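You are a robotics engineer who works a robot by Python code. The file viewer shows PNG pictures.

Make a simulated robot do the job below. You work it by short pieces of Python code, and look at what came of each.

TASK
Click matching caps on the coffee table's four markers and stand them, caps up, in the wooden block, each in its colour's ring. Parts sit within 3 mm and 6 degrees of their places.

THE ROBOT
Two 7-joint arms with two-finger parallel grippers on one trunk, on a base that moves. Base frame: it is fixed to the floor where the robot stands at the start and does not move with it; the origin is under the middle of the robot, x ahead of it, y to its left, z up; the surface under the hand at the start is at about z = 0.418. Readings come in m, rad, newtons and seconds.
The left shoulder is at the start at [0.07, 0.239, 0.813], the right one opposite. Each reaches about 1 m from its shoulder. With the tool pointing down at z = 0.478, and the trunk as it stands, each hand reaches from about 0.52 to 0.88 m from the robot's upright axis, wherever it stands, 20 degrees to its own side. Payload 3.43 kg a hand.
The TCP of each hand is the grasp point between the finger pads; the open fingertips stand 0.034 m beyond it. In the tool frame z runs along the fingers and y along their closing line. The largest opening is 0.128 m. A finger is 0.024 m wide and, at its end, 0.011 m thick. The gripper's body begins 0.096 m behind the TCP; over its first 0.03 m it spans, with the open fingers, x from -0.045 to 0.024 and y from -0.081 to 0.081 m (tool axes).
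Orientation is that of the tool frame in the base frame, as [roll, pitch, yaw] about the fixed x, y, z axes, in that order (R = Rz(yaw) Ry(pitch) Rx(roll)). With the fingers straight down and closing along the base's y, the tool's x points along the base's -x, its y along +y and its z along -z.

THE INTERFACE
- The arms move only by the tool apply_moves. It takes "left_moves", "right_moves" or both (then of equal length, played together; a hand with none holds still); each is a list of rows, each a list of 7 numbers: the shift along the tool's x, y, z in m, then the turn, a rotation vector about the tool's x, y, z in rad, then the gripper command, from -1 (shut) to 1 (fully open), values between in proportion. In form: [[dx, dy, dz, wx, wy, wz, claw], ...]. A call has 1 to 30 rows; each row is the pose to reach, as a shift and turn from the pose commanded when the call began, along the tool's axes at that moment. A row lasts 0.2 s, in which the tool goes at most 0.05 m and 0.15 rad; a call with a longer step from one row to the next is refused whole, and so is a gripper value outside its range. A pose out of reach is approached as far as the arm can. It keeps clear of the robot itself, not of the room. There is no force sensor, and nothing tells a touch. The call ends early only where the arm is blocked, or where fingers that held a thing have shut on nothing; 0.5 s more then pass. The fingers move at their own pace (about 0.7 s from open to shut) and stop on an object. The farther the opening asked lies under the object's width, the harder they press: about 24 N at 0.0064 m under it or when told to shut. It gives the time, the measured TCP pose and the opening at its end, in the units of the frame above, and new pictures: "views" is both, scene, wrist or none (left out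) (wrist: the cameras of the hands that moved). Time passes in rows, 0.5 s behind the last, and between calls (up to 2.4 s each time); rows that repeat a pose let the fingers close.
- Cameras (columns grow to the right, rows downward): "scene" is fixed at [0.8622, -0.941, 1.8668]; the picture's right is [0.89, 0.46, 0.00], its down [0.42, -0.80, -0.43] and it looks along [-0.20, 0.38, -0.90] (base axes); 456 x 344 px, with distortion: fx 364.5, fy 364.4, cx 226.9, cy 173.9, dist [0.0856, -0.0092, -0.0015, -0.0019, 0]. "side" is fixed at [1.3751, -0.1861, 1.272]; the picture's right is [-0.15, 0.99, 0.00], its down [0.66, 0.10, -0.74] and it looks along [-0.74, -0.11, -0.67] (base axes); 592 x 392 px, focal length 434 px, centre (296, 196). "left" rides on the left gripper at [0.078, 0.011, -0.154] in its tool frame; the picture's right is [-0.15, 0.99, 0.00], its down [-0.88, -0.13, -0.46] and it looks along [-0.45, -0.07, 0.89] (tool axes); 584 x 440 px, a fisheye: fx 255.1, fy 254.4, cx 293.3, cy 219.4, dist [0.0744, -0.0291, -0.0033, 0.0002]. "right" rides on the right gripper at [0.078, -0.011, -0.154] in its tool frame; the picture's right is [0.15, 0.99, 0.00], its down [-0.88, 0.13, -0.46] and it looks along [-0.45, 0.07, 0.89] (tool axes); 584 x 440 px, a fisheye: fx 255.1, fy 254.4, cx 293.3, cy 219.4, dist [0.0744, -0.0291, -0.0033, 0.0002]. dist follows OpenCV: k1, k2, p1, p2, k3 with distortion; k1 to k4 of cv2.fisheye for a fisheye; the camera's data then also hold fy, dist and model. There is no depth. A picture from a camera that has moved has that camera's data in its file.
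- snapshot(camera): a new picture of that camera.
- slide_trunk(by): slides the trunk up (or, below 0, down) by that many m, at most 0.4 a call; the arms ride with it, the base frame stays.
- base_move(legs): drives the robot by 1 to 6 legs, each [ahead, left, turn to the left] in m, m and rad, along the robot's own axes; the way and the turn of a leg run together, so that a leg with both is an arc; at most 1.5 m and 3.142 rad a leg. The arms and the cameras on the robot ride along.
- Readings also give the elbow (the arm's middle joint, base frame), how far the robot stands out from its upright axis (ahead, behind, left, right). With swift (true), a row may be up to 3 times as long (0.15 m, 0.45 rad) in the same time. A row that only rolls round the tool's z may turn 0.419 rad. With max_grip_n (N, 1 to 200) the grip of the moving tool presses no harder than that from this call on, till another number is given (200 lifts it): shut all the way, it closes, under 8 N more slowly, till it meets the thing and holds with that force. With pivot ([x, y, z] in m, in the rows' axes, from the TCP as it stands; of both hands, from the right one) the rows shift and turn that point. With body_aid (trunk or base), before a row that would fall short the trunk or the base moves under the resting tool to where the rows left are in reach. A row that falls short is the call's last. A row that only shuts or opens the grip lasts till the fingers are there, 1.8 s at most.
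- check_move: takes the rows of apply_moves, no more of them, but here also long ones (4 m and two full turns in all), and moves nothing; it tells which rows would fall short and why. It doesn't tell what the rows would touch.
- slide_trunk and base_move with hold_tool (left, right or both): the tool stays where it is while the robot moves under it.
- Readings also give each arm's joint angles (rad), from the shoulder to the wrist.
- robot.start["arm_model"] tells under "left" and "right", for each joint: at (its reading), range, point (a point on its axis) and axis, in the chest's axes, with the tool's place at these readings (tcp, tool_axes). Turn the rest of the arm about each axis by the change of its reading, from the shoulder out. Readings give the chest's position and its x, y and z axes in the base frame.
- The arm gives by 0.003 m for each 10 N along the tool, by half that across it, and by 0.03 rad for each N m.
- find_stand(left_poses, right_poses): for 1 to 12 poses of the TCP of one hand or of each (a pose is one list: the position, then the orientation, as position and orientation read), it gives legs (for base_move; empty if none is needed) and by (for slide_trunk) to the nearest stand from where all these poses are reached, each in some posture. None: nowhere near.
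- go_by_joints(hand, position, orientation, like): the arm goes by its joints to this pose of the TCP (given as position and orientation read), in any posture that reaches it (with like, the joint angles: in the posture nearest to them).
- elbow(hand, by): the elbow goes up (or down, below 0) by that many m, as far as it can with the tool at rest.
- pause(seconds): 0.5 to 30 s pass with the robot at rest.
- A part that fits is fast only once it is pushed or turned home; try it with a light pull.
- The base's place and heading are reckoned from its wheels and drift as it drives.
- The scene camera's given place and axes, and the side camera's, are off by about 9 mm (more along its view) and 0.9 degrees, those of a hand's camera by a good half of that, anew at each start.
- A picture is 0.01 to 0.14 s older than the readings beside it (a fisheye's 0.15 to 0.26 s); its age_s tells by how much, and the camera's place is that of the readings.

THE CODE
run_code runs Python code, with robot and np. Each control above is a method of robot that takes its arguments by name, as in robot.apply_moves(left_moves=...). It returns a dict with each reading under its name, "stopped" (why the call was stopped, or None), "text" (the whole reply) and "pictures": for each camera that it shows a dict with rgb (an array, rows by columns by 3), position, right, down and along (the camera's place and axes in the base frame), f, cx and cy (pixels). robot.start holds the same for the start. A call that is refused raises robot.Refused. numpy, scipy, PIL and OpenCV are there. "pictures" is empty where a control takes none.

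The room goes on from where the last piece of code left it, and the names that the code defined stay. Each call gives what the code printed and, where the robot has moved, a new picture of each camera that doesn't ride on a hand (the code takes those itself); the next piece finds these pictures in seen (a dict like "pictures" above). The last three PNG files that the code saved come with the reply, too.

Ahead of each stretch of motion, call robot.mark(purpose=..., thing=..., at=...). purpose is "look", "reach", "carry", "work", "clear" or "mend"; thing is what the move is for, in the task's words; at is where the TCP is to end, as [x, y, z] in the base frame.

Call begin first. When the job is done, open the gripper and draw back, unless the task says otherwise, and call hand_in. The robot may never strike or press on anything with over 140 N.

Request:
begin()

```text
The code runs in /workdir/runs/start0.
time: 0.0
left_position: [0.4357, -0.0679, 0.7256]
left_orientation: [3.14, -0.001, -3.14]
left_grip_width: 0.1281
left_joint angles: [1.546, 0.051, -1.115, 1.92, 1.709, -2.004, 1.894]
left_elbow: [0.5002, 0.2339, 0.8173]
right_position: [0.4287, -0.5542, 0.7518]
right_orientation: [3.141, -0.001, -3.14]
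right_grip_width: 0.1279
right_joint angles: [1.824, 1.464, -1.342, 1.894, 1.759, -2.014, 0.475]
right_elbow: [0.1445, -0.6619, 0.8382]
trunk travel left (down, up): [-0.293, 0.647]
robot x, y, heading: [0.0012, -0.0007, -0.0]
stands out: [0.567, 0.299, 0.312, 0.734]
chest position: [0.0031, -0.0024, 0.8128]
chest axes: [[1.0, 0.0, -0.0033], [0.0, 1.0, 0.0023], [0.0033, -0.0023, 1.0]]
at 0 s; pictures: scene, side
```

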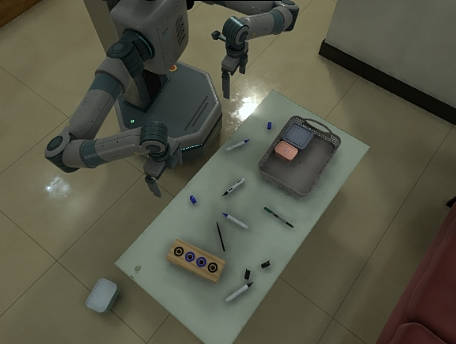

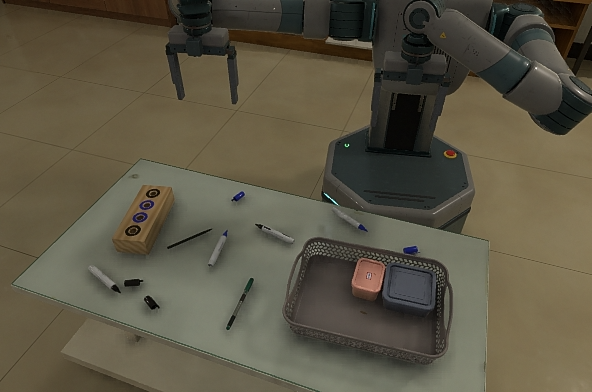

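```python
import cv2, json
from PIL import Image
S=robot.start
print(S.keys())
print(S['text'])
print(S['arm_model'])
pics={}
for c in ['scene','side','left','right']:
    r=robot.snapshot(camera=c)
    p=r['pictures'][c]; pics[c]=p
    print(c,{k:v for k,v in p.items() if k!='rgb'})
def save(p,name,s=2,box=None):
    im=p['rgb'] if isinstance(p,dict) else p
    if box: im=im[box[1]:box[3],box[0]:box[2]]
    im=cv2.resize(np.ascontiguousarray(im),None,fx=s,fy=s,interpolation=cv2.INTER_CUBIC)
    Image.fromarray(im).save(name)
save(pics['side'],'side.png',3,(0,140,500,392))
save(pics['left'],'left.png',2)
save(pics['right'],'right.png',2)
```

```text
dict_keys(['stopped', 'text', 'time', 'left_position', 'left_orientation', 'left_grip_width', 'left_joint angles', 'left_elbow', 'right_position', 'right_orientation', 'right_grip_width', 'right_joint angles', 'right_elbow', 'trunk travel left (down, up)', 'robot x, y, heading', 'stands out', 'chest position', 'chest axes', 'pictures', 'arm_model'])
time: 0.0
left_position: [0.4357, -0.0679, 0.7256]
left_orientation: [3.14, -0.001, -3.14]
left_grip_width: 0.1281
left_joint angles: [1.546, 0.051, -1.115, 1.92, 1.709, -2.004, 1.894]
left_elbow: [0.5002, 0.2339, 0.8173]
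right_position: [0.4287, -0.5542, 0.7518]
right_orientation: [3.141, -0.001, -3.14]
right_grip_width: 0.1279
right_joint angles: [1.824, 1.464, -1.342, 1.894, 1.759, -2.014, 0.475]
right_elbow: [0.1445, -0.6619, 0.8382]
trunk travel left (down, up): [-0.293, 0.647]
robot x, y, heading: [0.0012, -0.0007, -0.0]
stands out: [0.567, 0.299, 0.312, 0.734]
chest position: [0.0031, -0.0024, 0.8128]
chest axes: [[1.0, 0.0, -0.0033], [0.0, 1.0, 0.0023], [0.0033, -0.0023, 1.0]]
{'left': {'at': [1.54671, 0.05131, -1.11561, 1.92073, 1.70938, -2.00451, 1.89438], 'range': [[-1.15192, 2.96706], [-0.40143, 2.56563], [-2.56563, 2.56563], [0.03491, 2.51327], [-2.86234, 2.86234], [-2.00713, 2.00713], [-3.00197, 3.00197]], 'point': [[0.0673, 0.1652, 0.0002], [0.0673, 0.2413, 0.0], [0.1956, 0.2479, -0.0027], [0.4969, 0.234, 0.0054], [0.4968, 0.133, 0.0551], [0.4303, -0.0637, 0.1515], [0.4306, -0.0638, 0.0965]], 'axis': [[0.0, -1.0, 0.0023], [0.0208, 0.0023, 0.9998], [-0.9985, -0.0512, 0.0209], [0.0038, -0.4411, -0.8974], [0.2904, 0.8593, -0.4211], [-0.9483, 0.3174, -0.0062], [-0.0056, 0.0029, 1.0]], 'slides': [False, False, False, False, False, False, False], 'tcp': [0.4317, -0.0643, -0.0845], 'tool_axes': [[-1.0, -0.0005, -0.0056], [-0.0005, 1.0, -0.0029], [0.0056, -0.0029, -1.0]]}, 'right': {'at': [1.82317, 1.46433, -1.34216, 1.89298, 1.75912, -2.01324, 0.47421], 'range': [[-1.15192, 2.96706], [-0.40143, 2.56563], [-2.56563, 2.56563], [0.03491, 2.51327], [-2.86234, 2.86234], [-2.00713, 2.00713], [-3.00197, 3.00197]], 'point': [[0.0673, -0.1614, 0.001], [0.0673, -0.2375, 0.0011], [0.0805, -0.3653, 0.0049], [0.1401, -0.6601, 0.0288], [0.2387, -0.6452, 0.0809], [0.4222, -0.5504, 0.1795], [0.4225, -0.5506, 0.1245]], 'axis': [[0.0, -1.0, 0.0023], [0.2529, -0.0023, -0.9675], [0.1029, -0.9943, 0.0292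], [-0.4644, -0.022, 0.8853], [0.8018, 0.4141, 0.4309], [0.4565, -0.8897, 0.0058], [0.0053, -0.0038, -1.0]], 'slides': [False, False, False, False, False, False, False], 'tcp': [0.4235, -0.5513, -0.0565], 'tool_axes': [[-1.0, 0.0002, -0.0053], [0.0002, 1.0, -0.0038], [0.0053, -0.0038, -1.0]]}}
scene {'position': array([ 0.8622, -0.941 ,  1.8668]), 'right': array([0.8856, 0.4645, 0.    ]), 'down': array([ 0.4199, -0.8004, -0.4278]), 'along': array([-0.1987,  0.3789, -0.9039]), 'f': 364.5, 'cx': 226.9, 'cy': 173.9, 'fy': 364.4, 'dist': array([ 0.0856, -0.0092, -0.0015, -0.0019,  0.    ]), 'model': 'radial', 'age_s': 0.1}
side {'position': array([ 1.3751, -0.1861,  1.272 ]), 'right': array([-0.1471,  0.9891,  0.    ]), 'down': array([ 0.6599,  0.0982, -0.7449]), 'along': array([-0.7368, -0.1096, -0.6672]), 'f': 433.7, 'cx': 296.0, 'cy': 196.0, 'age_s': 0.102}
left {'position': array([ 0.3588, -0.0556,  0.8792]), 'right': array([0.148 , 0.989 , 0.0012]), 'down': array([ 0.881 , -0.1324,  0.4543]), 'along': array([ 0.4494, -0.0662, -0.8909]), 'f': 255.1, 'cx': 293.3, 'cy': 219.4, 'fy': 254.4, 'dist': array([ 0.0744, -0.0291, -0.0033,  0.0002]), 'model': 'fisheye', 'age_s': 0.22}
right {'position': array([ 0.3511, -0.5666,  0.9046]), 'right': array([-0.1458,  0.9894,  0.0014]), 'down': array([0.8813, 0.1292, 0.4544]), 'along': array([ 0.4494,  0.0674, -0.8908]), 'f': 255.1, 'cx': 293.3, 'cy': 219.4, 'fy': 254.4, 'dist': array([ 0.0744, -0.0291, -0.0033,  0.0002]), 'model': 'fisheye', 'age_s': 0.221}
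at 0 s; pictures: side.png, left.png, right.png
```

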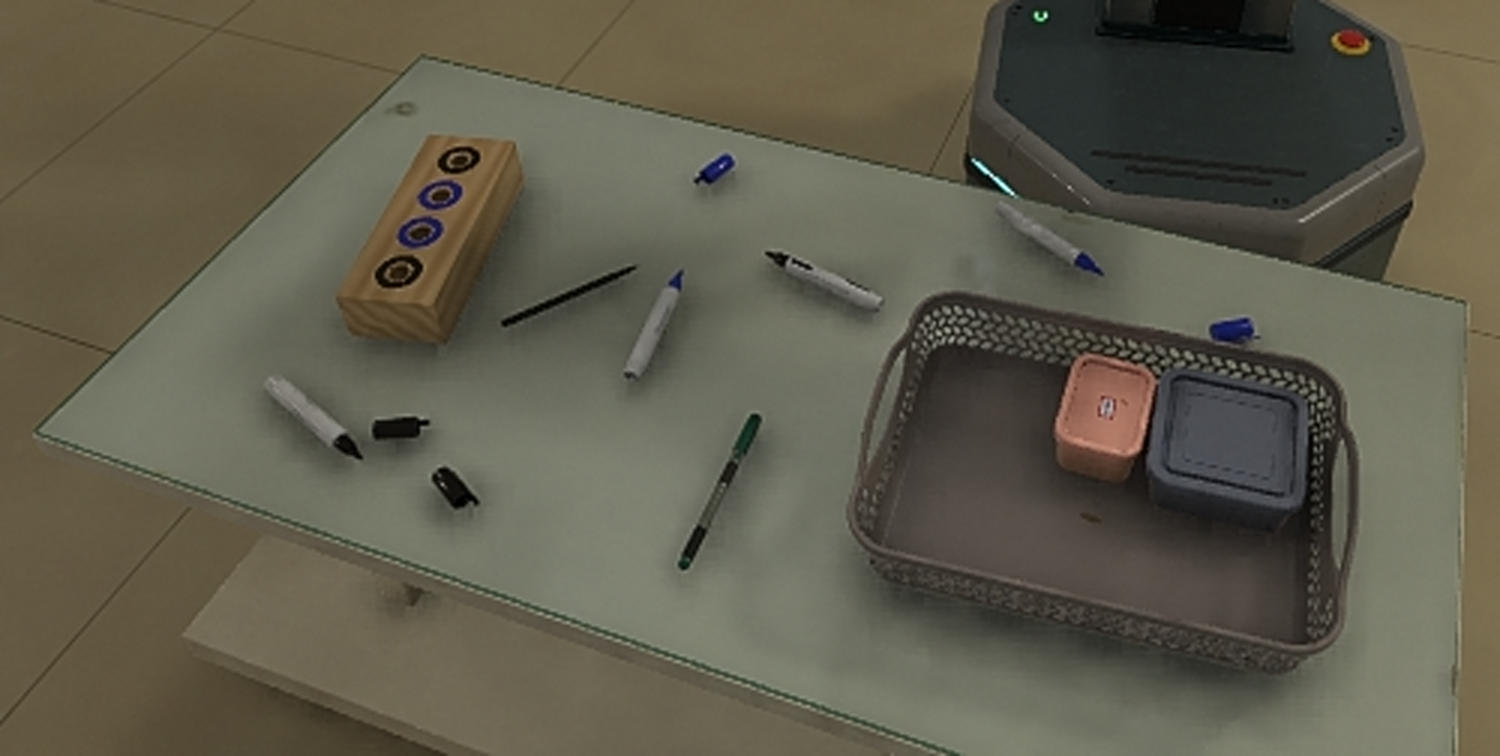

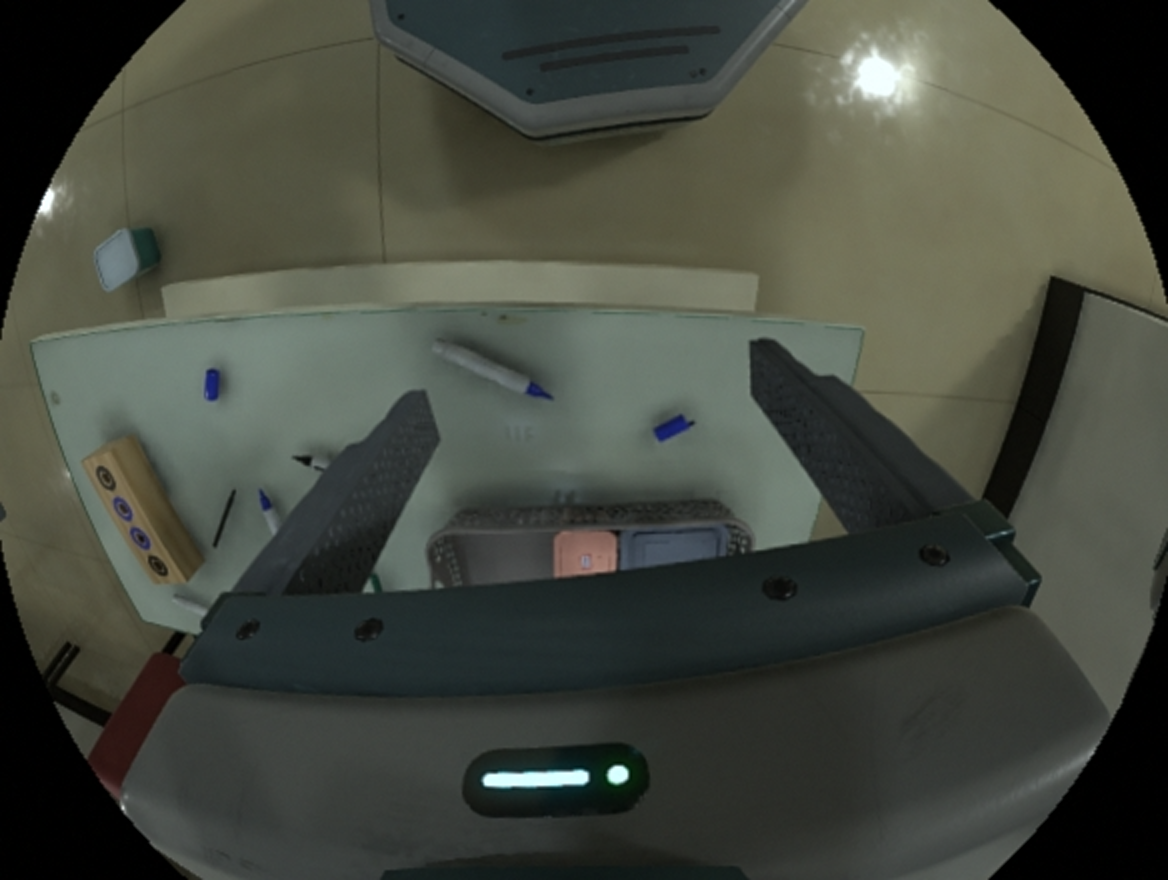

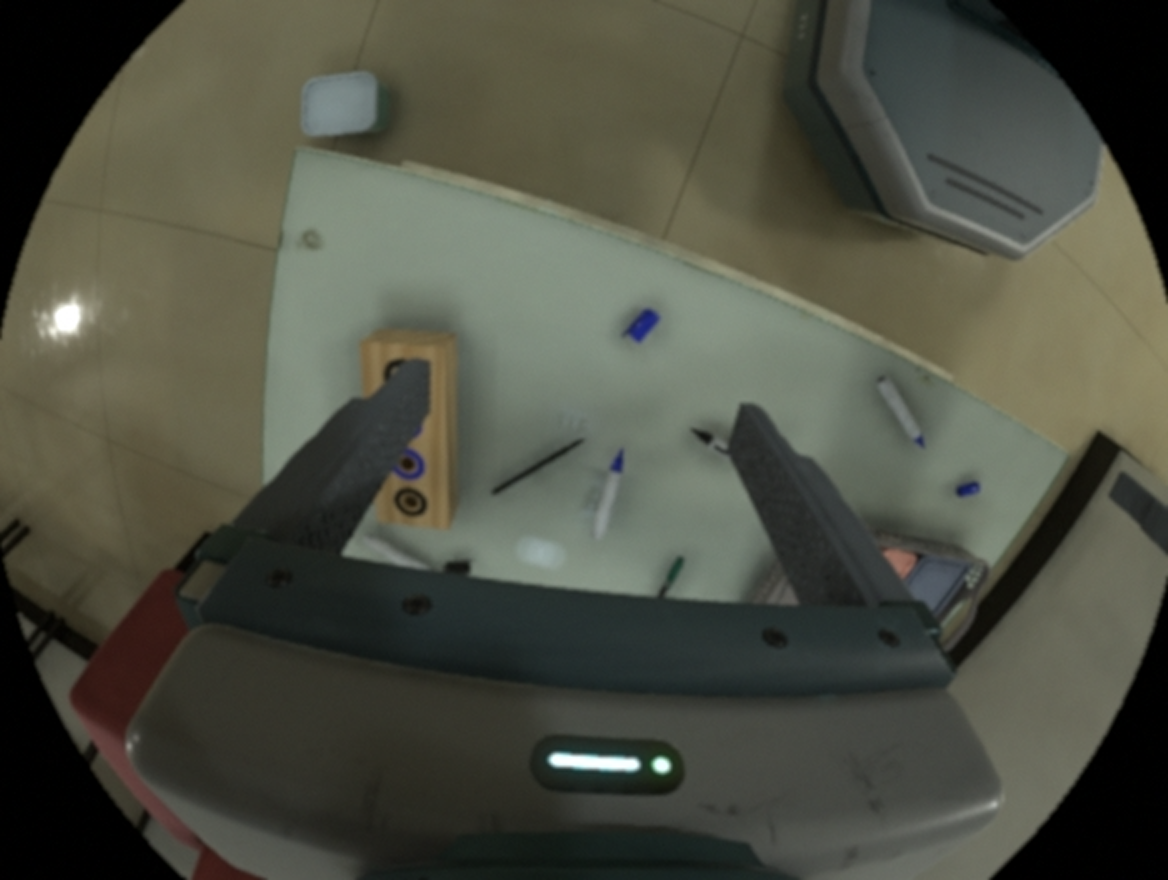

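```python
def avgshot(c,n=8):
    ims=[]
    for i in range(n):
        p=robot.snapshot(camera=c)['pictures'][c]; ims.append(p['rgb'].astype(float))
    p=dict(p); p['std']=np.std(ims,0).mean(); p['rgbf']=np.mean(ims,0); p['rgb']=np.clip(np.round(p['rgbf']),0,255).astype(np.uint8)
    return p
P0={c:avgshot(c,6) for c in ['scene','side','left','right']}
print({c:P0[c]['std'] for c in P0})
print(robot.snapshot(camera='side')['text'])
def zoom(p,box,s=6,grid=10,gain=1.3):
    im=p['rgb'] if isinstance(p,dict) else p
    x0,y0,x1,y1=box
    im=im[y0:y1,x0:x1]
    im=cv2.resize(np.ascontiguousarray(im),None,fx=s,fy=s,interpolation=cv2.INTER_CUBIC)
    im=np.clip(im.astype(float)*gain,0,255).astype(np.uint8)
    if grid:
        for x in range((x0//grid+1)*grid,x1,grid):
            X=int((x-x0+0.5)*s); cv2.line(im,(X,0),(X,6),(255,255,0),1); cv2.putText(im,str(x),(X-12,18),0,0.35,(255,255,0),1)
        for y in range((y0//grid+1)*grid,y1,grid):
            Y=int((y-y0+0.5)*s); cv2.line(im,(0,Y),(6,Y),(255,255,0),1); cv2.putText(im,str(y),(8,Y+4),0,0.35,(255,255,0),1)
    return im
def sv(im,name): Image.fromarray(im).save(name)
sv(zoom(P0['scene'],(140,110,320,320),5),'a.png')
sv(zoom(P0['side'],(70,175,260,335),7),'b.png')
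sv(zoom(P0['side'],(220,175,440,275),7),'c.png')
```

```text
{'scene': np.float64(0.6633868059971468), 'side': np.float64(0.6622896544209915), 'left': np.float64(2.6027551703897593), 'right': np.float64(2.2578426143185757)}
taken
at 0 s; pictures: a.png, b.png, c.png
```

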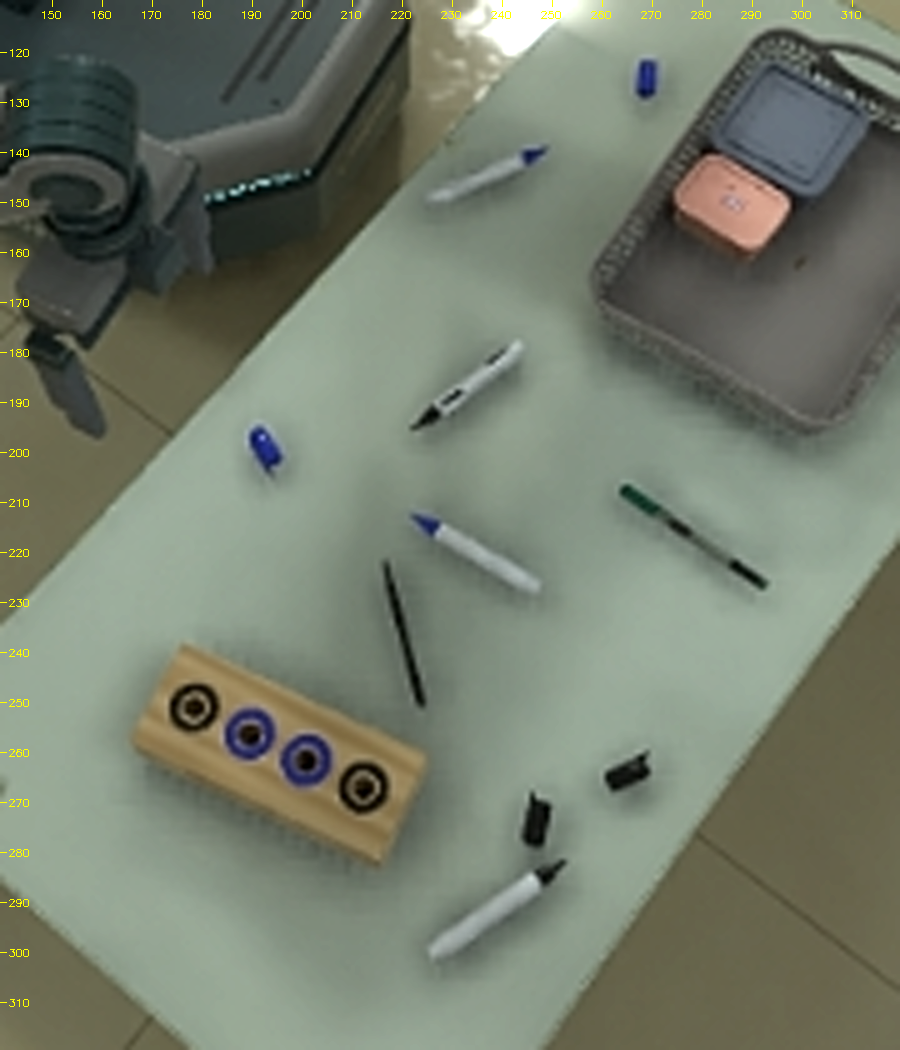

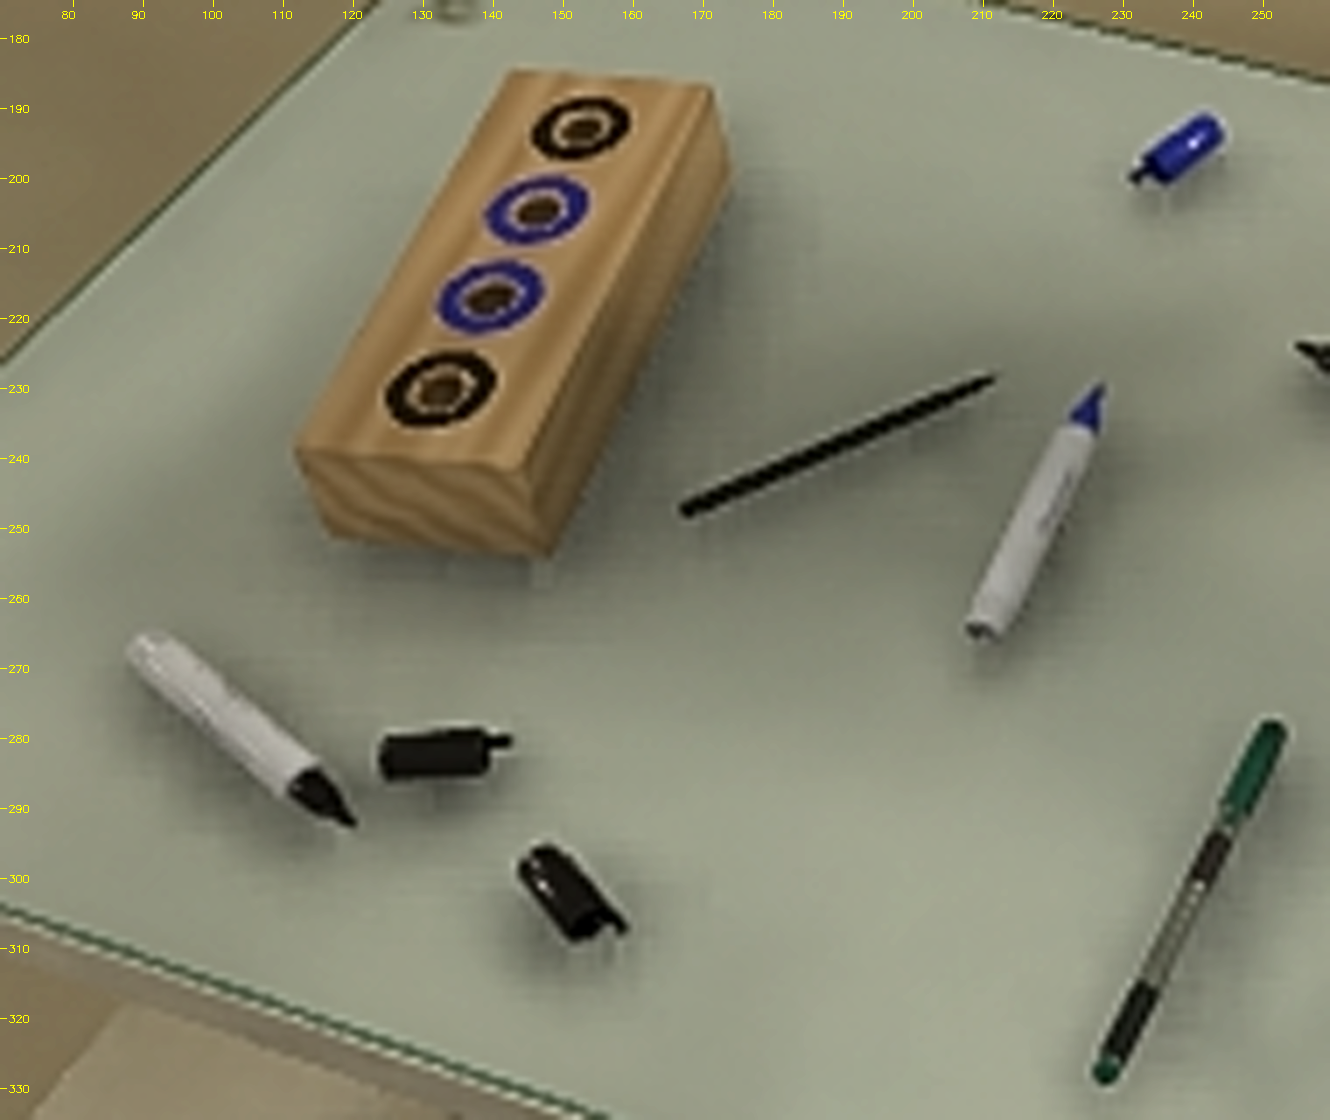

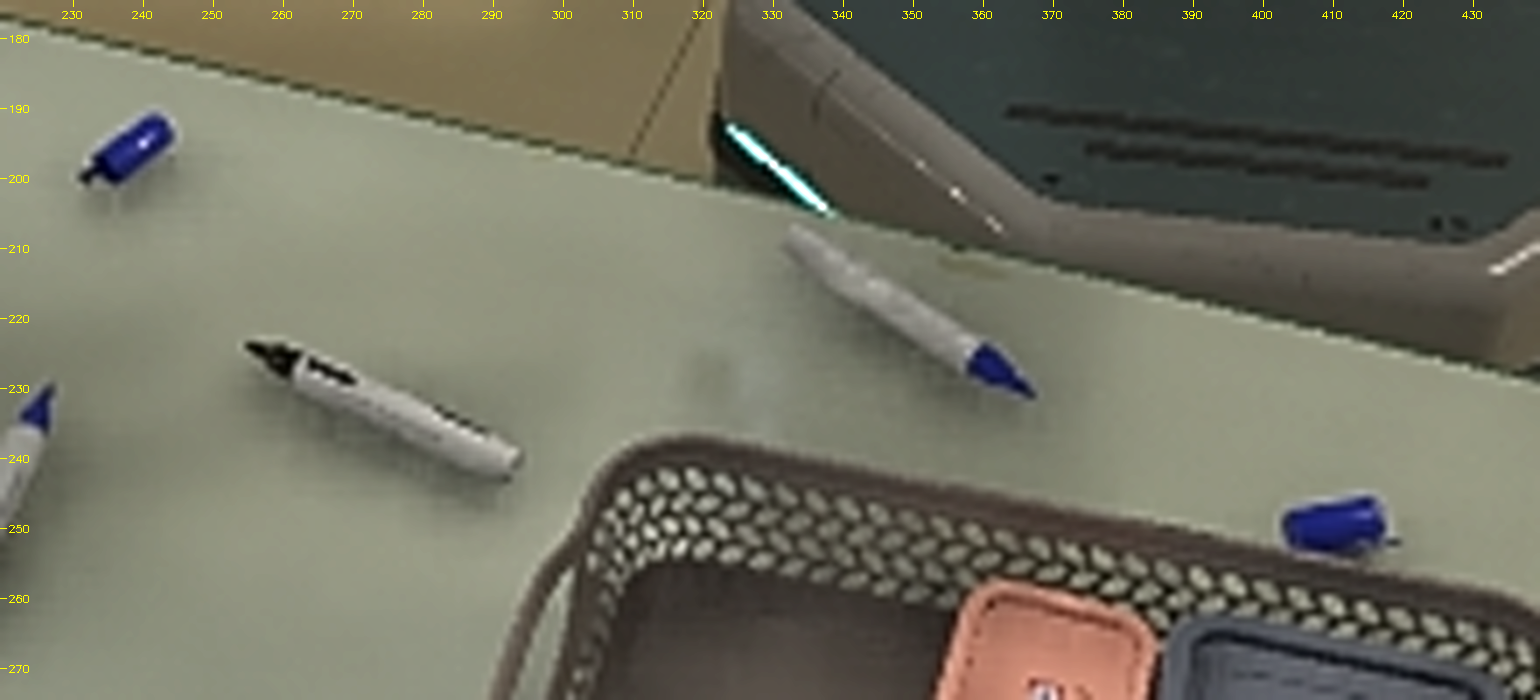

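```python
from scipy.spatial.transform import Rotation as Rot, Slerp
from scipy.optimize import least_squares
def camR(p):
    M=np.array([p['right'],p['down'],p['along']]).T
    U,_,Vt=np.linalg.svd(M); return U@Vt
def proj_c(p,Xc):
    Xc=np.atleast_2d(Xc); fx=p['f']; fy=p.get('fy',fx); m=p.get('model')
    if m=='fisheye':
        r=np.hypot(Xc[:,0],Xc[:,1])+1e-12; th=np.arctan2(r,Xc[:,2]); k=p['dist']
        td=th*(1+k[0]*th**2+k[1]*th**4+k[2]*th**6+k[3]*th**8)
        x=Xc[:,0]/r*td; y=Xc[:,1]/r*td
    else:
        x=Xc[:,0]/Xc[:,2]; y=Xc[:,1]/Xc[:,2]
        if m=='radial':
            k1,k2,p1,p2,k3=p['dist']; r2=x*x+y*y; d=1+k1*r2+k2*r2**2+k3*r2**3
            x,y=x*d+2*p1*x*y+p2*(r2+2*x*x), y*d+p1*(r2+2*y*y)+2*p2*x*y
    return np.stack([fx*x+p['cx'],fy*y+p['cy']],1)
def proj(p,X):
    return proj_c(p,(np.atleast_2d(X)-p['position'])@camR(p))
def ray_c(p,uv):
    fx=p['f']; fy=p.get('fy',fx); m=p.get('model')
    K=np.array([[fx,0,p['cx']],[0,fy,p['cy']],[0,0,1]])
    x=(uv[0]-p['cx'])/fx; y=(uv[1]-p['cy'])/fy
    if m=='fisheye':
        td=np.hypot(x,y)+1e-12; th=td; k=p['dist']
        for i in range(30):
            f=th*(1+k[0]*th**2+k[1]*th**4+k[2]*th**6+k[3]*th**8)-td
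            th-=f/(1+3*k[0]*th**2+5*k[1]*th**4+7*k[2]*th**6+9*k[3]*th**8)
        d=np.array([x/td*np.sin(th),y/td*np.sin(th),np.cos(th)])
    elif m=='radial':
        q=cv2.undistortPoints(np.array([[uv]],float),K,np.array(p['dist']))[0,0]; d=np.array([q[0],q[1],1])
    else: d=np.array([x,y,1.])
    return d/np.linalg.norm(d)
def ray(p,uv): return camR(p)@ray_c(p,uv)
def onz(p,uv,z):
    d=ray(p,uv); return p['position']+d*(z-p['position'][2])/d[2]
def tri(obs):
    A=np.zeros((3,3)); b=np.zeros(3)
    for p,uv in obs:
        d=ray(p,uv); M=np.eye(3)-np.outer(d,d); A+=M; b+=M@p['position']
    return np.linalg.solve(A,b)
np.set_printoptions(precision=4,suppress=True,linewidth=160)
sv(zoom(P0['left'],(10,160,200,320),7,gain=1.5),'a.png')
sv(zoom(P0['left'],(200,140,440,240),6,gain=1.5),'b.png')
sv(zoom(P0['right'],(140,60,540,310),4,gain=1.5,grid=20),'c.png')
```

```text
at 0 s; pictures: a.png, b.png, c.png
```

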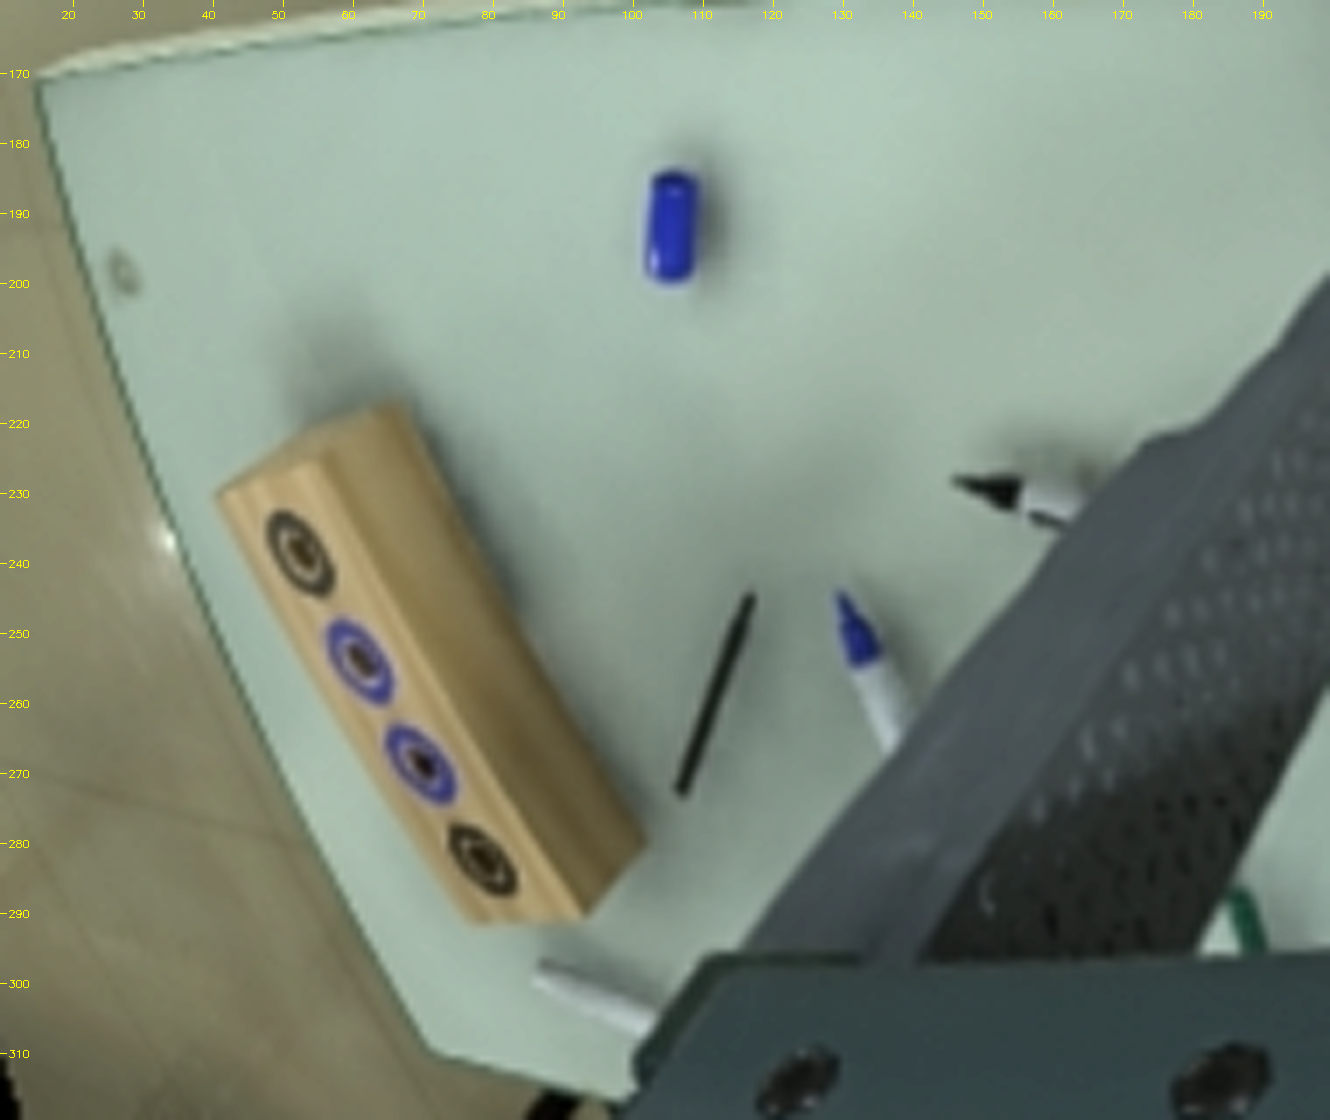

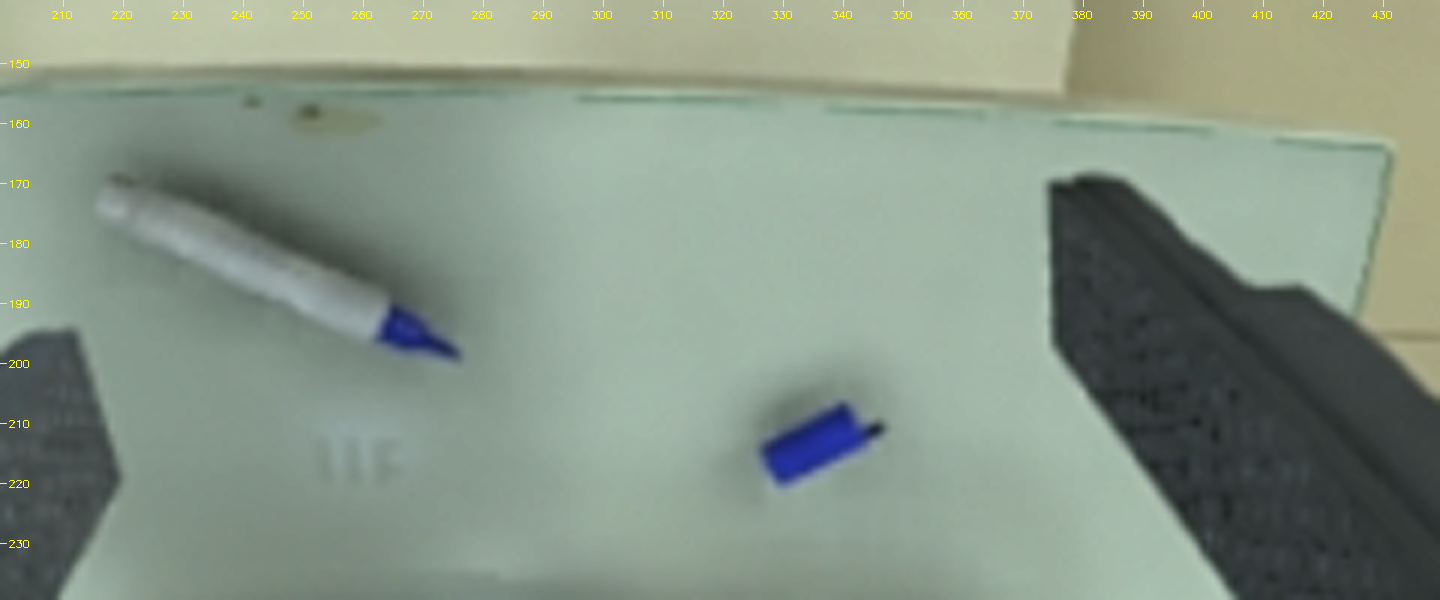

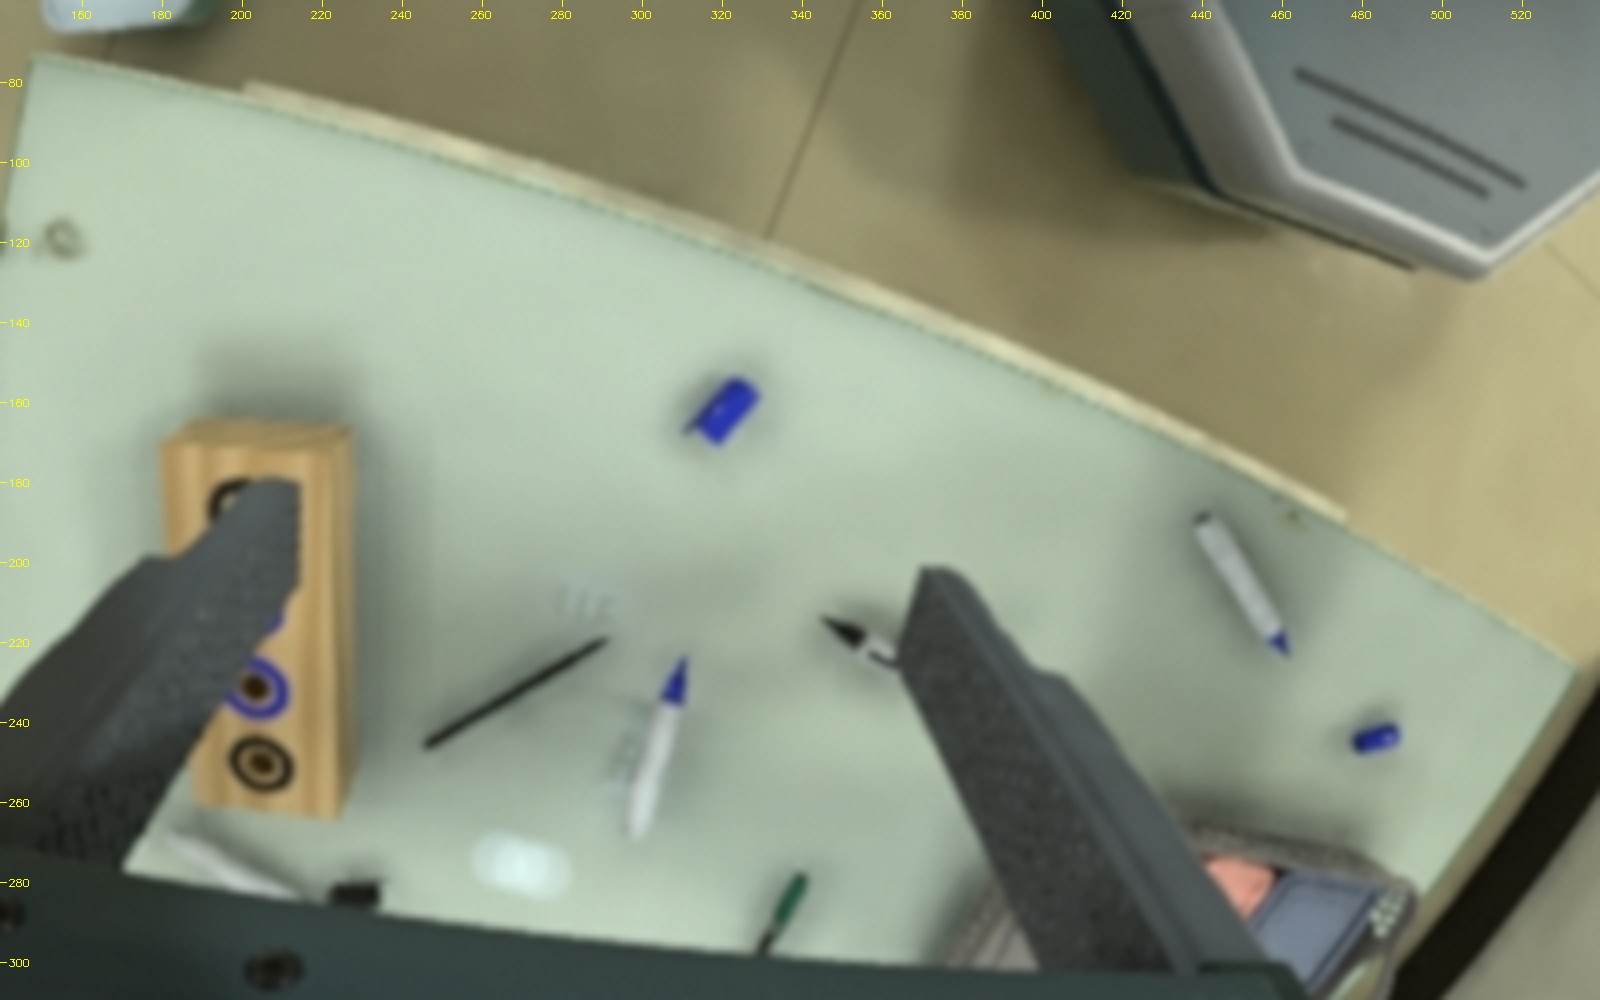

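```python
def Z(x0,y0,s): return lambda X,Y:(X/s-0.5+x0,Y/s-0.5+y0)
sc=Z(140,110,5); sb=Z(70,175,7); sc2=Z(220,175,7); la=Z(10,160,7); lb=Z(200,140,6); rr=Z(140,60,4)
OBS={
'h1':dict(scene=sc(194,707),side=sb(581,128),left=la(300,554)),
'h2':dict(scene=sc(250,734),side=sb(538,210),left=la(360,661)),
'h3':dict(scene=sc(307,760),side=sb(491,297),left=la(422,763),right=rr(256,688)),
'h4':dict(scene=sc(364,787),side=sb(441,389),left=la(483,861),right=rr(261,764)),
'ptip':dict(scene=sc(386,561),side=sb(997,376),left=la(752,593),right=rr(609,638)),
'pend':dict(scene=sc(422,706),side=sb(682,512),left=la(681,797),right=rr(424,747)),
'B1tip':dict(scene=sc(412,515),side=sb(1103,384),left=la(838,590),right=rr(686,654)),
'B1tail':dict(scene=sc(539,588),side=sb(982,632),right=rr(637,836)),
'K1tip':dict(scene=sc(412,429),side=sc2(245,346),left=la(951,481),right=rr(821,618)),
'K1tail':dict(scene=sc(522,346),side=sc2(518,464)),
'B2tip':dict(scene=sc(548,149),side=sc2(1035,396),left=lb(461,357),right=rr(1290,657)),
'B2tail':dict(scene=sc(428,198),side=sc2(790,238),left=lb(102,193),right=rr(1203,518)),
'cb1':dict(scene=sc(264,447),side=sc2(134,148),left=la(672,226),right=rr(727,411)),
'cb2':dict(scene=sc(647,78),side=sc2(1334,525),left=lb(811,444),right=rr(1376,738)),
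'K2tip':dict(scene=sc(565,862),side=sb(357,825)),
'K2tail':dict(scene=sc(432,953),side=sb(138,645),left=la(537,972),right=rr(170,836)),
'ck1':dict(scene=sc(537,824),side=sb(434,755)),
'ck2':dict(scene=sc(628,773),side=sb(562,893)),
'gtop':dict(scene=sc(622,489),side=sb(1276,722),left=la(1236,890),right=rr(803,875)),
'gend':dict(scene=sc(766,586),side=sb(1103,1080)),
'tc1':dict(left=la(37,84),right=rr(33,57),side=(140.5,158.3),scene=(114,263)),
'tc2':dict(left=lb(1390,149),right=rr(1577,670),side=(489,240),scene=(272,89)),
'bc1':dict(scene=sc(182,644),side=sb(712,88),left=la(328,450)),
'bc2':dict(scene=sc(428,760),side=sb(523,470),left=la(583,918),right=rr(340,818)),
'bc3':dict(side=sb(293,447),left=la(472,922),right=rr(192,803)),
'bc4':dict(side=sb(511,70),left=la(215,492),right=rr(161,441)),
'stain':dict(left=la(123,273),right=rr(63,239),side=(134,175.7)),
}
cams=['scene','side','left','right']
def adj(p,d):
    q=dict(p); R=camR(p); q['position']=p['position']+R@d[:3]; R=R@Rot.from_rotvec(d[3:6]).as_matrix()
    q['right'],q['down'],q['along']=R.T; return q
names=list(OBS)
X0=np.array([tri([(P0[c],uv) for c,uv in OBS[n].items()]) for n in names])
def res(v):
    D=v[:24].reshape(4,6); X=v[24:].reshape(-1,3); out=[]
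    Q={c:adj(P0[c],D[i]) for i,c in enumerate(cams)}
    for n,x in zip(names,X):
        for c,uv in OBS[n].items(): out+=list((proj(Q[c],x)[0]-uv)/0.4)
    for i in range(4):
        k=1 if i<2 else 0.55
        out+=list(D[i,:3]/(0.006*k))+list(D[i,3:]/(0.009*k))
    return np.array(out)
sol=least_squares(res,np.r_[np.zeros(24),X0.ravel()],loss='soft_l1')
D0=sol.x[:24].reshape(4,6); X=dict(zip(names,sol.x[24:].reshape(-1,3)))
print(D0, np.sqrt(np.mean(sol.fun**2)))
for n in names: print(n,X[n])
for m in ['B1','B2','K1','K2']:
    d=X[m+'tip']-X[m+'tail']; print(m,np.linalg.norm(d),np.degrees(np.arctan2(d[1],d[0])))
```

```text
[[-0.0027  0.0015  0.0004  0.0089  0.0013  0.0031]
 [ 0.0044  0.0006  0.0037 -0.0014 -0.0053 -0.0063]
 [ 0.0027  0.002   0.003  -0.0009 -0.0026  0.0021]
 [-0.002  -0.0007 -0.0057 -0.0002  0.0018 -0.0032]] 0.5872602169879995
h1 [ 0.5331 -0.7207  0.4615]
h2 [ 0.5815 -0.7184  0.4613]
h3 [ 0.6302 -0.7157  0.4614]
h4 [ 0.6785 -0.7138  0.4617]
ptip [ 0.598  -0.5344  0.4149]
pend [ 0.6838 -0.6294  0.4154]
B1tip [ 0.5994 -0.4913  0.4186]
B1tail [ 0.7248 -0.499   0.4205]
K1tip [ 0.5659 -0.4231  0.4188]
K1tail [ 0.613  -0.3073  0.4194]
B2tip [ 0.5454 -0.1152  0.4181]
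B2tail [ 0.4714 -0.2175  0.4184]
cb1 [ 0.4618 -0.4951  0.4188]
cb2 [ 0.5939 -0.0047  0.4178]
K2tip [ 0.8357 -0.6839  0.4174]
K2tail [ 0.777  -0.792   0.4205]
ck1 [ 0.8053 -0.6696  0.4192]
ck2 [ 0.8521 -0.6028  0.4211]
gtop [ 0.745  -0.3883  0.4161]
gend [ 0.8883 -0.4102  0.4161]
tc1 [ 0.3213 -0.8659  0.4073]
tc2 [0.5177 0.2064 0.4067]
bc1 [ 0.4972 -0.6806  0.4557]
bc2 [ 0.7097 -0.67    0.4597]
bc3 [ 0.7132 -0.7552  0.4605]
bc4 [ 0.5019 -0.7645  0.4594]
stain [ 0.4144 -0.8424  0.4114]
B1 0.12562903537468867 176.4545927773245
B2 0.12623246048307948 54.11880562295555
K1 0.12498981927895193 -112.10766255371065
K2 0.12303308989819954 61.499343440314924
at 0 s; pictures: none, as the robot has not moved
```

```python
Q0={c:adj(P0[c],D0[i]) for i,c in enumerate(cams)}
zc=0.419
def hd(a,b): d=b-a; return np.round(np.degrees(np.arctan2(d[1],d[0])),1),np.round(np.linalg.norm(d),4)
print('cb1',hd(onz(Q0['right'],rr(747,386),zc),onz(Q0['right'],rr(707,437),zc)),hd(onz(Q0['scene'],sc(256,428),zc),onz(Q0['scene'],sc(274,466),zc)))
print('cb2',hd(onz(Q0['left'],lb(769,468),zc),onz(Q0['left'],lb(855,422),zc)),hd(onz(Q0['scene'],sc(647,98),zc),onz(Q0['scene'],sc(647,60),zc)))
print('ck1',hd(onz(Q0['side'],sb(380,757),zc),onz(Q0['side'],sb(488,752),zc)),hd(onz(Q0['scene'],sc(534,846),zc),onz(Q0['scene'],sc(540,803),zc)))
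print('ck2',hd(onz(Q0['side'],sb(535,860),zc),onz(Q0['side'],sb(586,925),zc)),hd(onz(Q0['scene'],sc(607,781),zc),onz(Q0['scene'],sc(647,767),zc)))
print('bin',tri([(Q0['scene'],(101,295)),(Q0['right'],(170,52)),(Q0['left'],(58,129))]))
print('bin corner',onz(Q0['right'],(187,37),0.2),onz(Q0['right'],(190,64),0.2))
print('basket rim',[tri([(Q0['scene'],a),(Q0['side'],b)]) for a,b in [((258.5,167),(309,239)),((293,116.5),(443,263)),((305,195),(287,322)),((341,139),(438,360))]])
print('base front',tri([(Q0['side'],(432,214)),(Q0['left'],(267,63)),(Q0['right'],rr(1487,250))]), tri([(Q0['side'],(366,210)),(Q0['left'],(193,18)),(Q0['right'],rr(1295,172))]))
AM=S['arm_model']
def fk(h,q,full=False):
    m=AM[h]; R=np.eye(3); t=np.zeros(3); pts=[]; axs=[]
    for i in range(7):
        a=np.array(m['axis'][i]); a=a/np.linalg.norm(a); p=np.array(m['point'][i])
        pts.append(R@p+t); axs.append(R@a)
        Ri=cv2.Rodrigues(a*(q[i]-m['at'][i]))[0]
        t=R@(p-Ri@p)+t; R=R@Ri
    T=np.array(m['tool_axes']).T; U,_,Vt=np.linalg.svd(T); T=U@Vt
    if full: return R@np.array(m['tcp'])+t,R@T,np.array(pts),np.array(axs)
    return R@np.array(m['tcp'])+t,R@T
for h in ['left','right']:
    p,R=fk(h,S[h+'_joint angles']); C=np.array(S['chest axes']).T
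    print(C@p+S['chest position'],Rot.from_matrix(C@R).as_euler('xyz'))
    print(fk(h,np.zeros(7),True))
sv(zoom(P0['side'],(140,0,480,140),4,grid=20,gain=1.8),'a.png')
sv(zoom(P0['scene'],(90,0,300,210),5,grid=20,gain=1.8),'b.png')
```

```text
cb1 (np.float64(-27.0), np.float64(0.0323)) (np.float64(-36.8), np.float64(0.0387))
cb2 (np.float64(112.9), np.float64(0.0328)) (np.float64(114.7), np.float64(0.0423))
ck1 (np.float64(102.3), np.float64(0.0365)) (np.float64(107.9), np.float64(0.0328))
ck2 (np.float64(51.5), np.float64(0.0342)) (np.float64(46.4), np.float64(0.0337))
bin [ 0.2263 -0.995   0.0592]
bin corner [ 0.2065 -0.8763  0.2   ] [ 0.2827 -0.8585  0.2   ]
basket rim [array([ 0.6563, -0.2601,  0.4832]), array([0.6815, 0.0539, 0.4772]), array([ 0.8792, -0.2775,  0.4622]), array([0.9199, 0.0301, 0.477 ])]
base front [0.2925 0.0017 0.3297] [ 0.2357 -0.1604  0.3072]
[ 0.4346 -0.0668  0.7267] [-3.1398  0.0015 -3.141 ]
(array([ 0.0706,  0.239 , -1.0011]), array([[-1.    ,  0.0002,  0.0032],
       [ 0.0002,  1.    , -0.0023],
       [-0.0032, -0.0023, -1.    ]]), array([[ 0.0673,  0.1652,  0.0002],
       [ 0.0673,  0.2413,  0.    ],
       [ 0.0677,  0.241 , -0.1285],
       [ 0.1013,  0.2403, -0.4283],
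       [ 0.0691,  0.2401, -0.5362],
       [ 0.0698,  0.2395, -0.7651],
       [ 0.0699,  0.2394, -0.8201]]), array([[ 0.    , -1.    ,  0.0023],
       [ 1.    ,  0.    ,  0.0033],
       [-0.0033,  0.0023,  1.    ],
       [ 0.    , -1.    ,  0.0024],
       [-0.0032,  0.0024,  1.    ],
       [-0.0001, -1.    ,  0.0024],
       [-0.0032,  0.0023,  1.    ]]))
[ 0.4263 -0.5533  0.754 ] [-3.1391  0.0024 -3.1414]
(array([ 0.0706, -0.2397, -0.9998]), array([[-1.    ,  0.0002,  0.0032],
       [ 0.0001,  1.    , -0.0022],
       [-0.0032, -0.0022, -1.    ]]), array([[ 0.0673, -0.1614,  0.001 ],
       [ 0.0672, -0.2375,  0.0012],
       [ 0.0677, -0.2378, -0.1273],
       [ 0.1013, -0.2384, -0.4272],
       [ 0.0691, -0.2387, -0.535 ],
       [ 0.0698, -0.2392, -0.7638],
       [ 0.07  , -0.2393, -0.8188]]), array([[ 0.    , -1.    ,  0.0023],
       [-1.    , -0.0001, -0.0033],
       [ 0.0032, -0.0022, -1.    ],
       [-0.    , -1.    ,  0.0023],
       [ 0.0032, -0.0023, -1.    ],
       [-0.0001, -1.    ,  0.0022],
       [ 0.0032, -0.0022, -1.    ]]))
at 0 s; pictures: a.png, b.png
```

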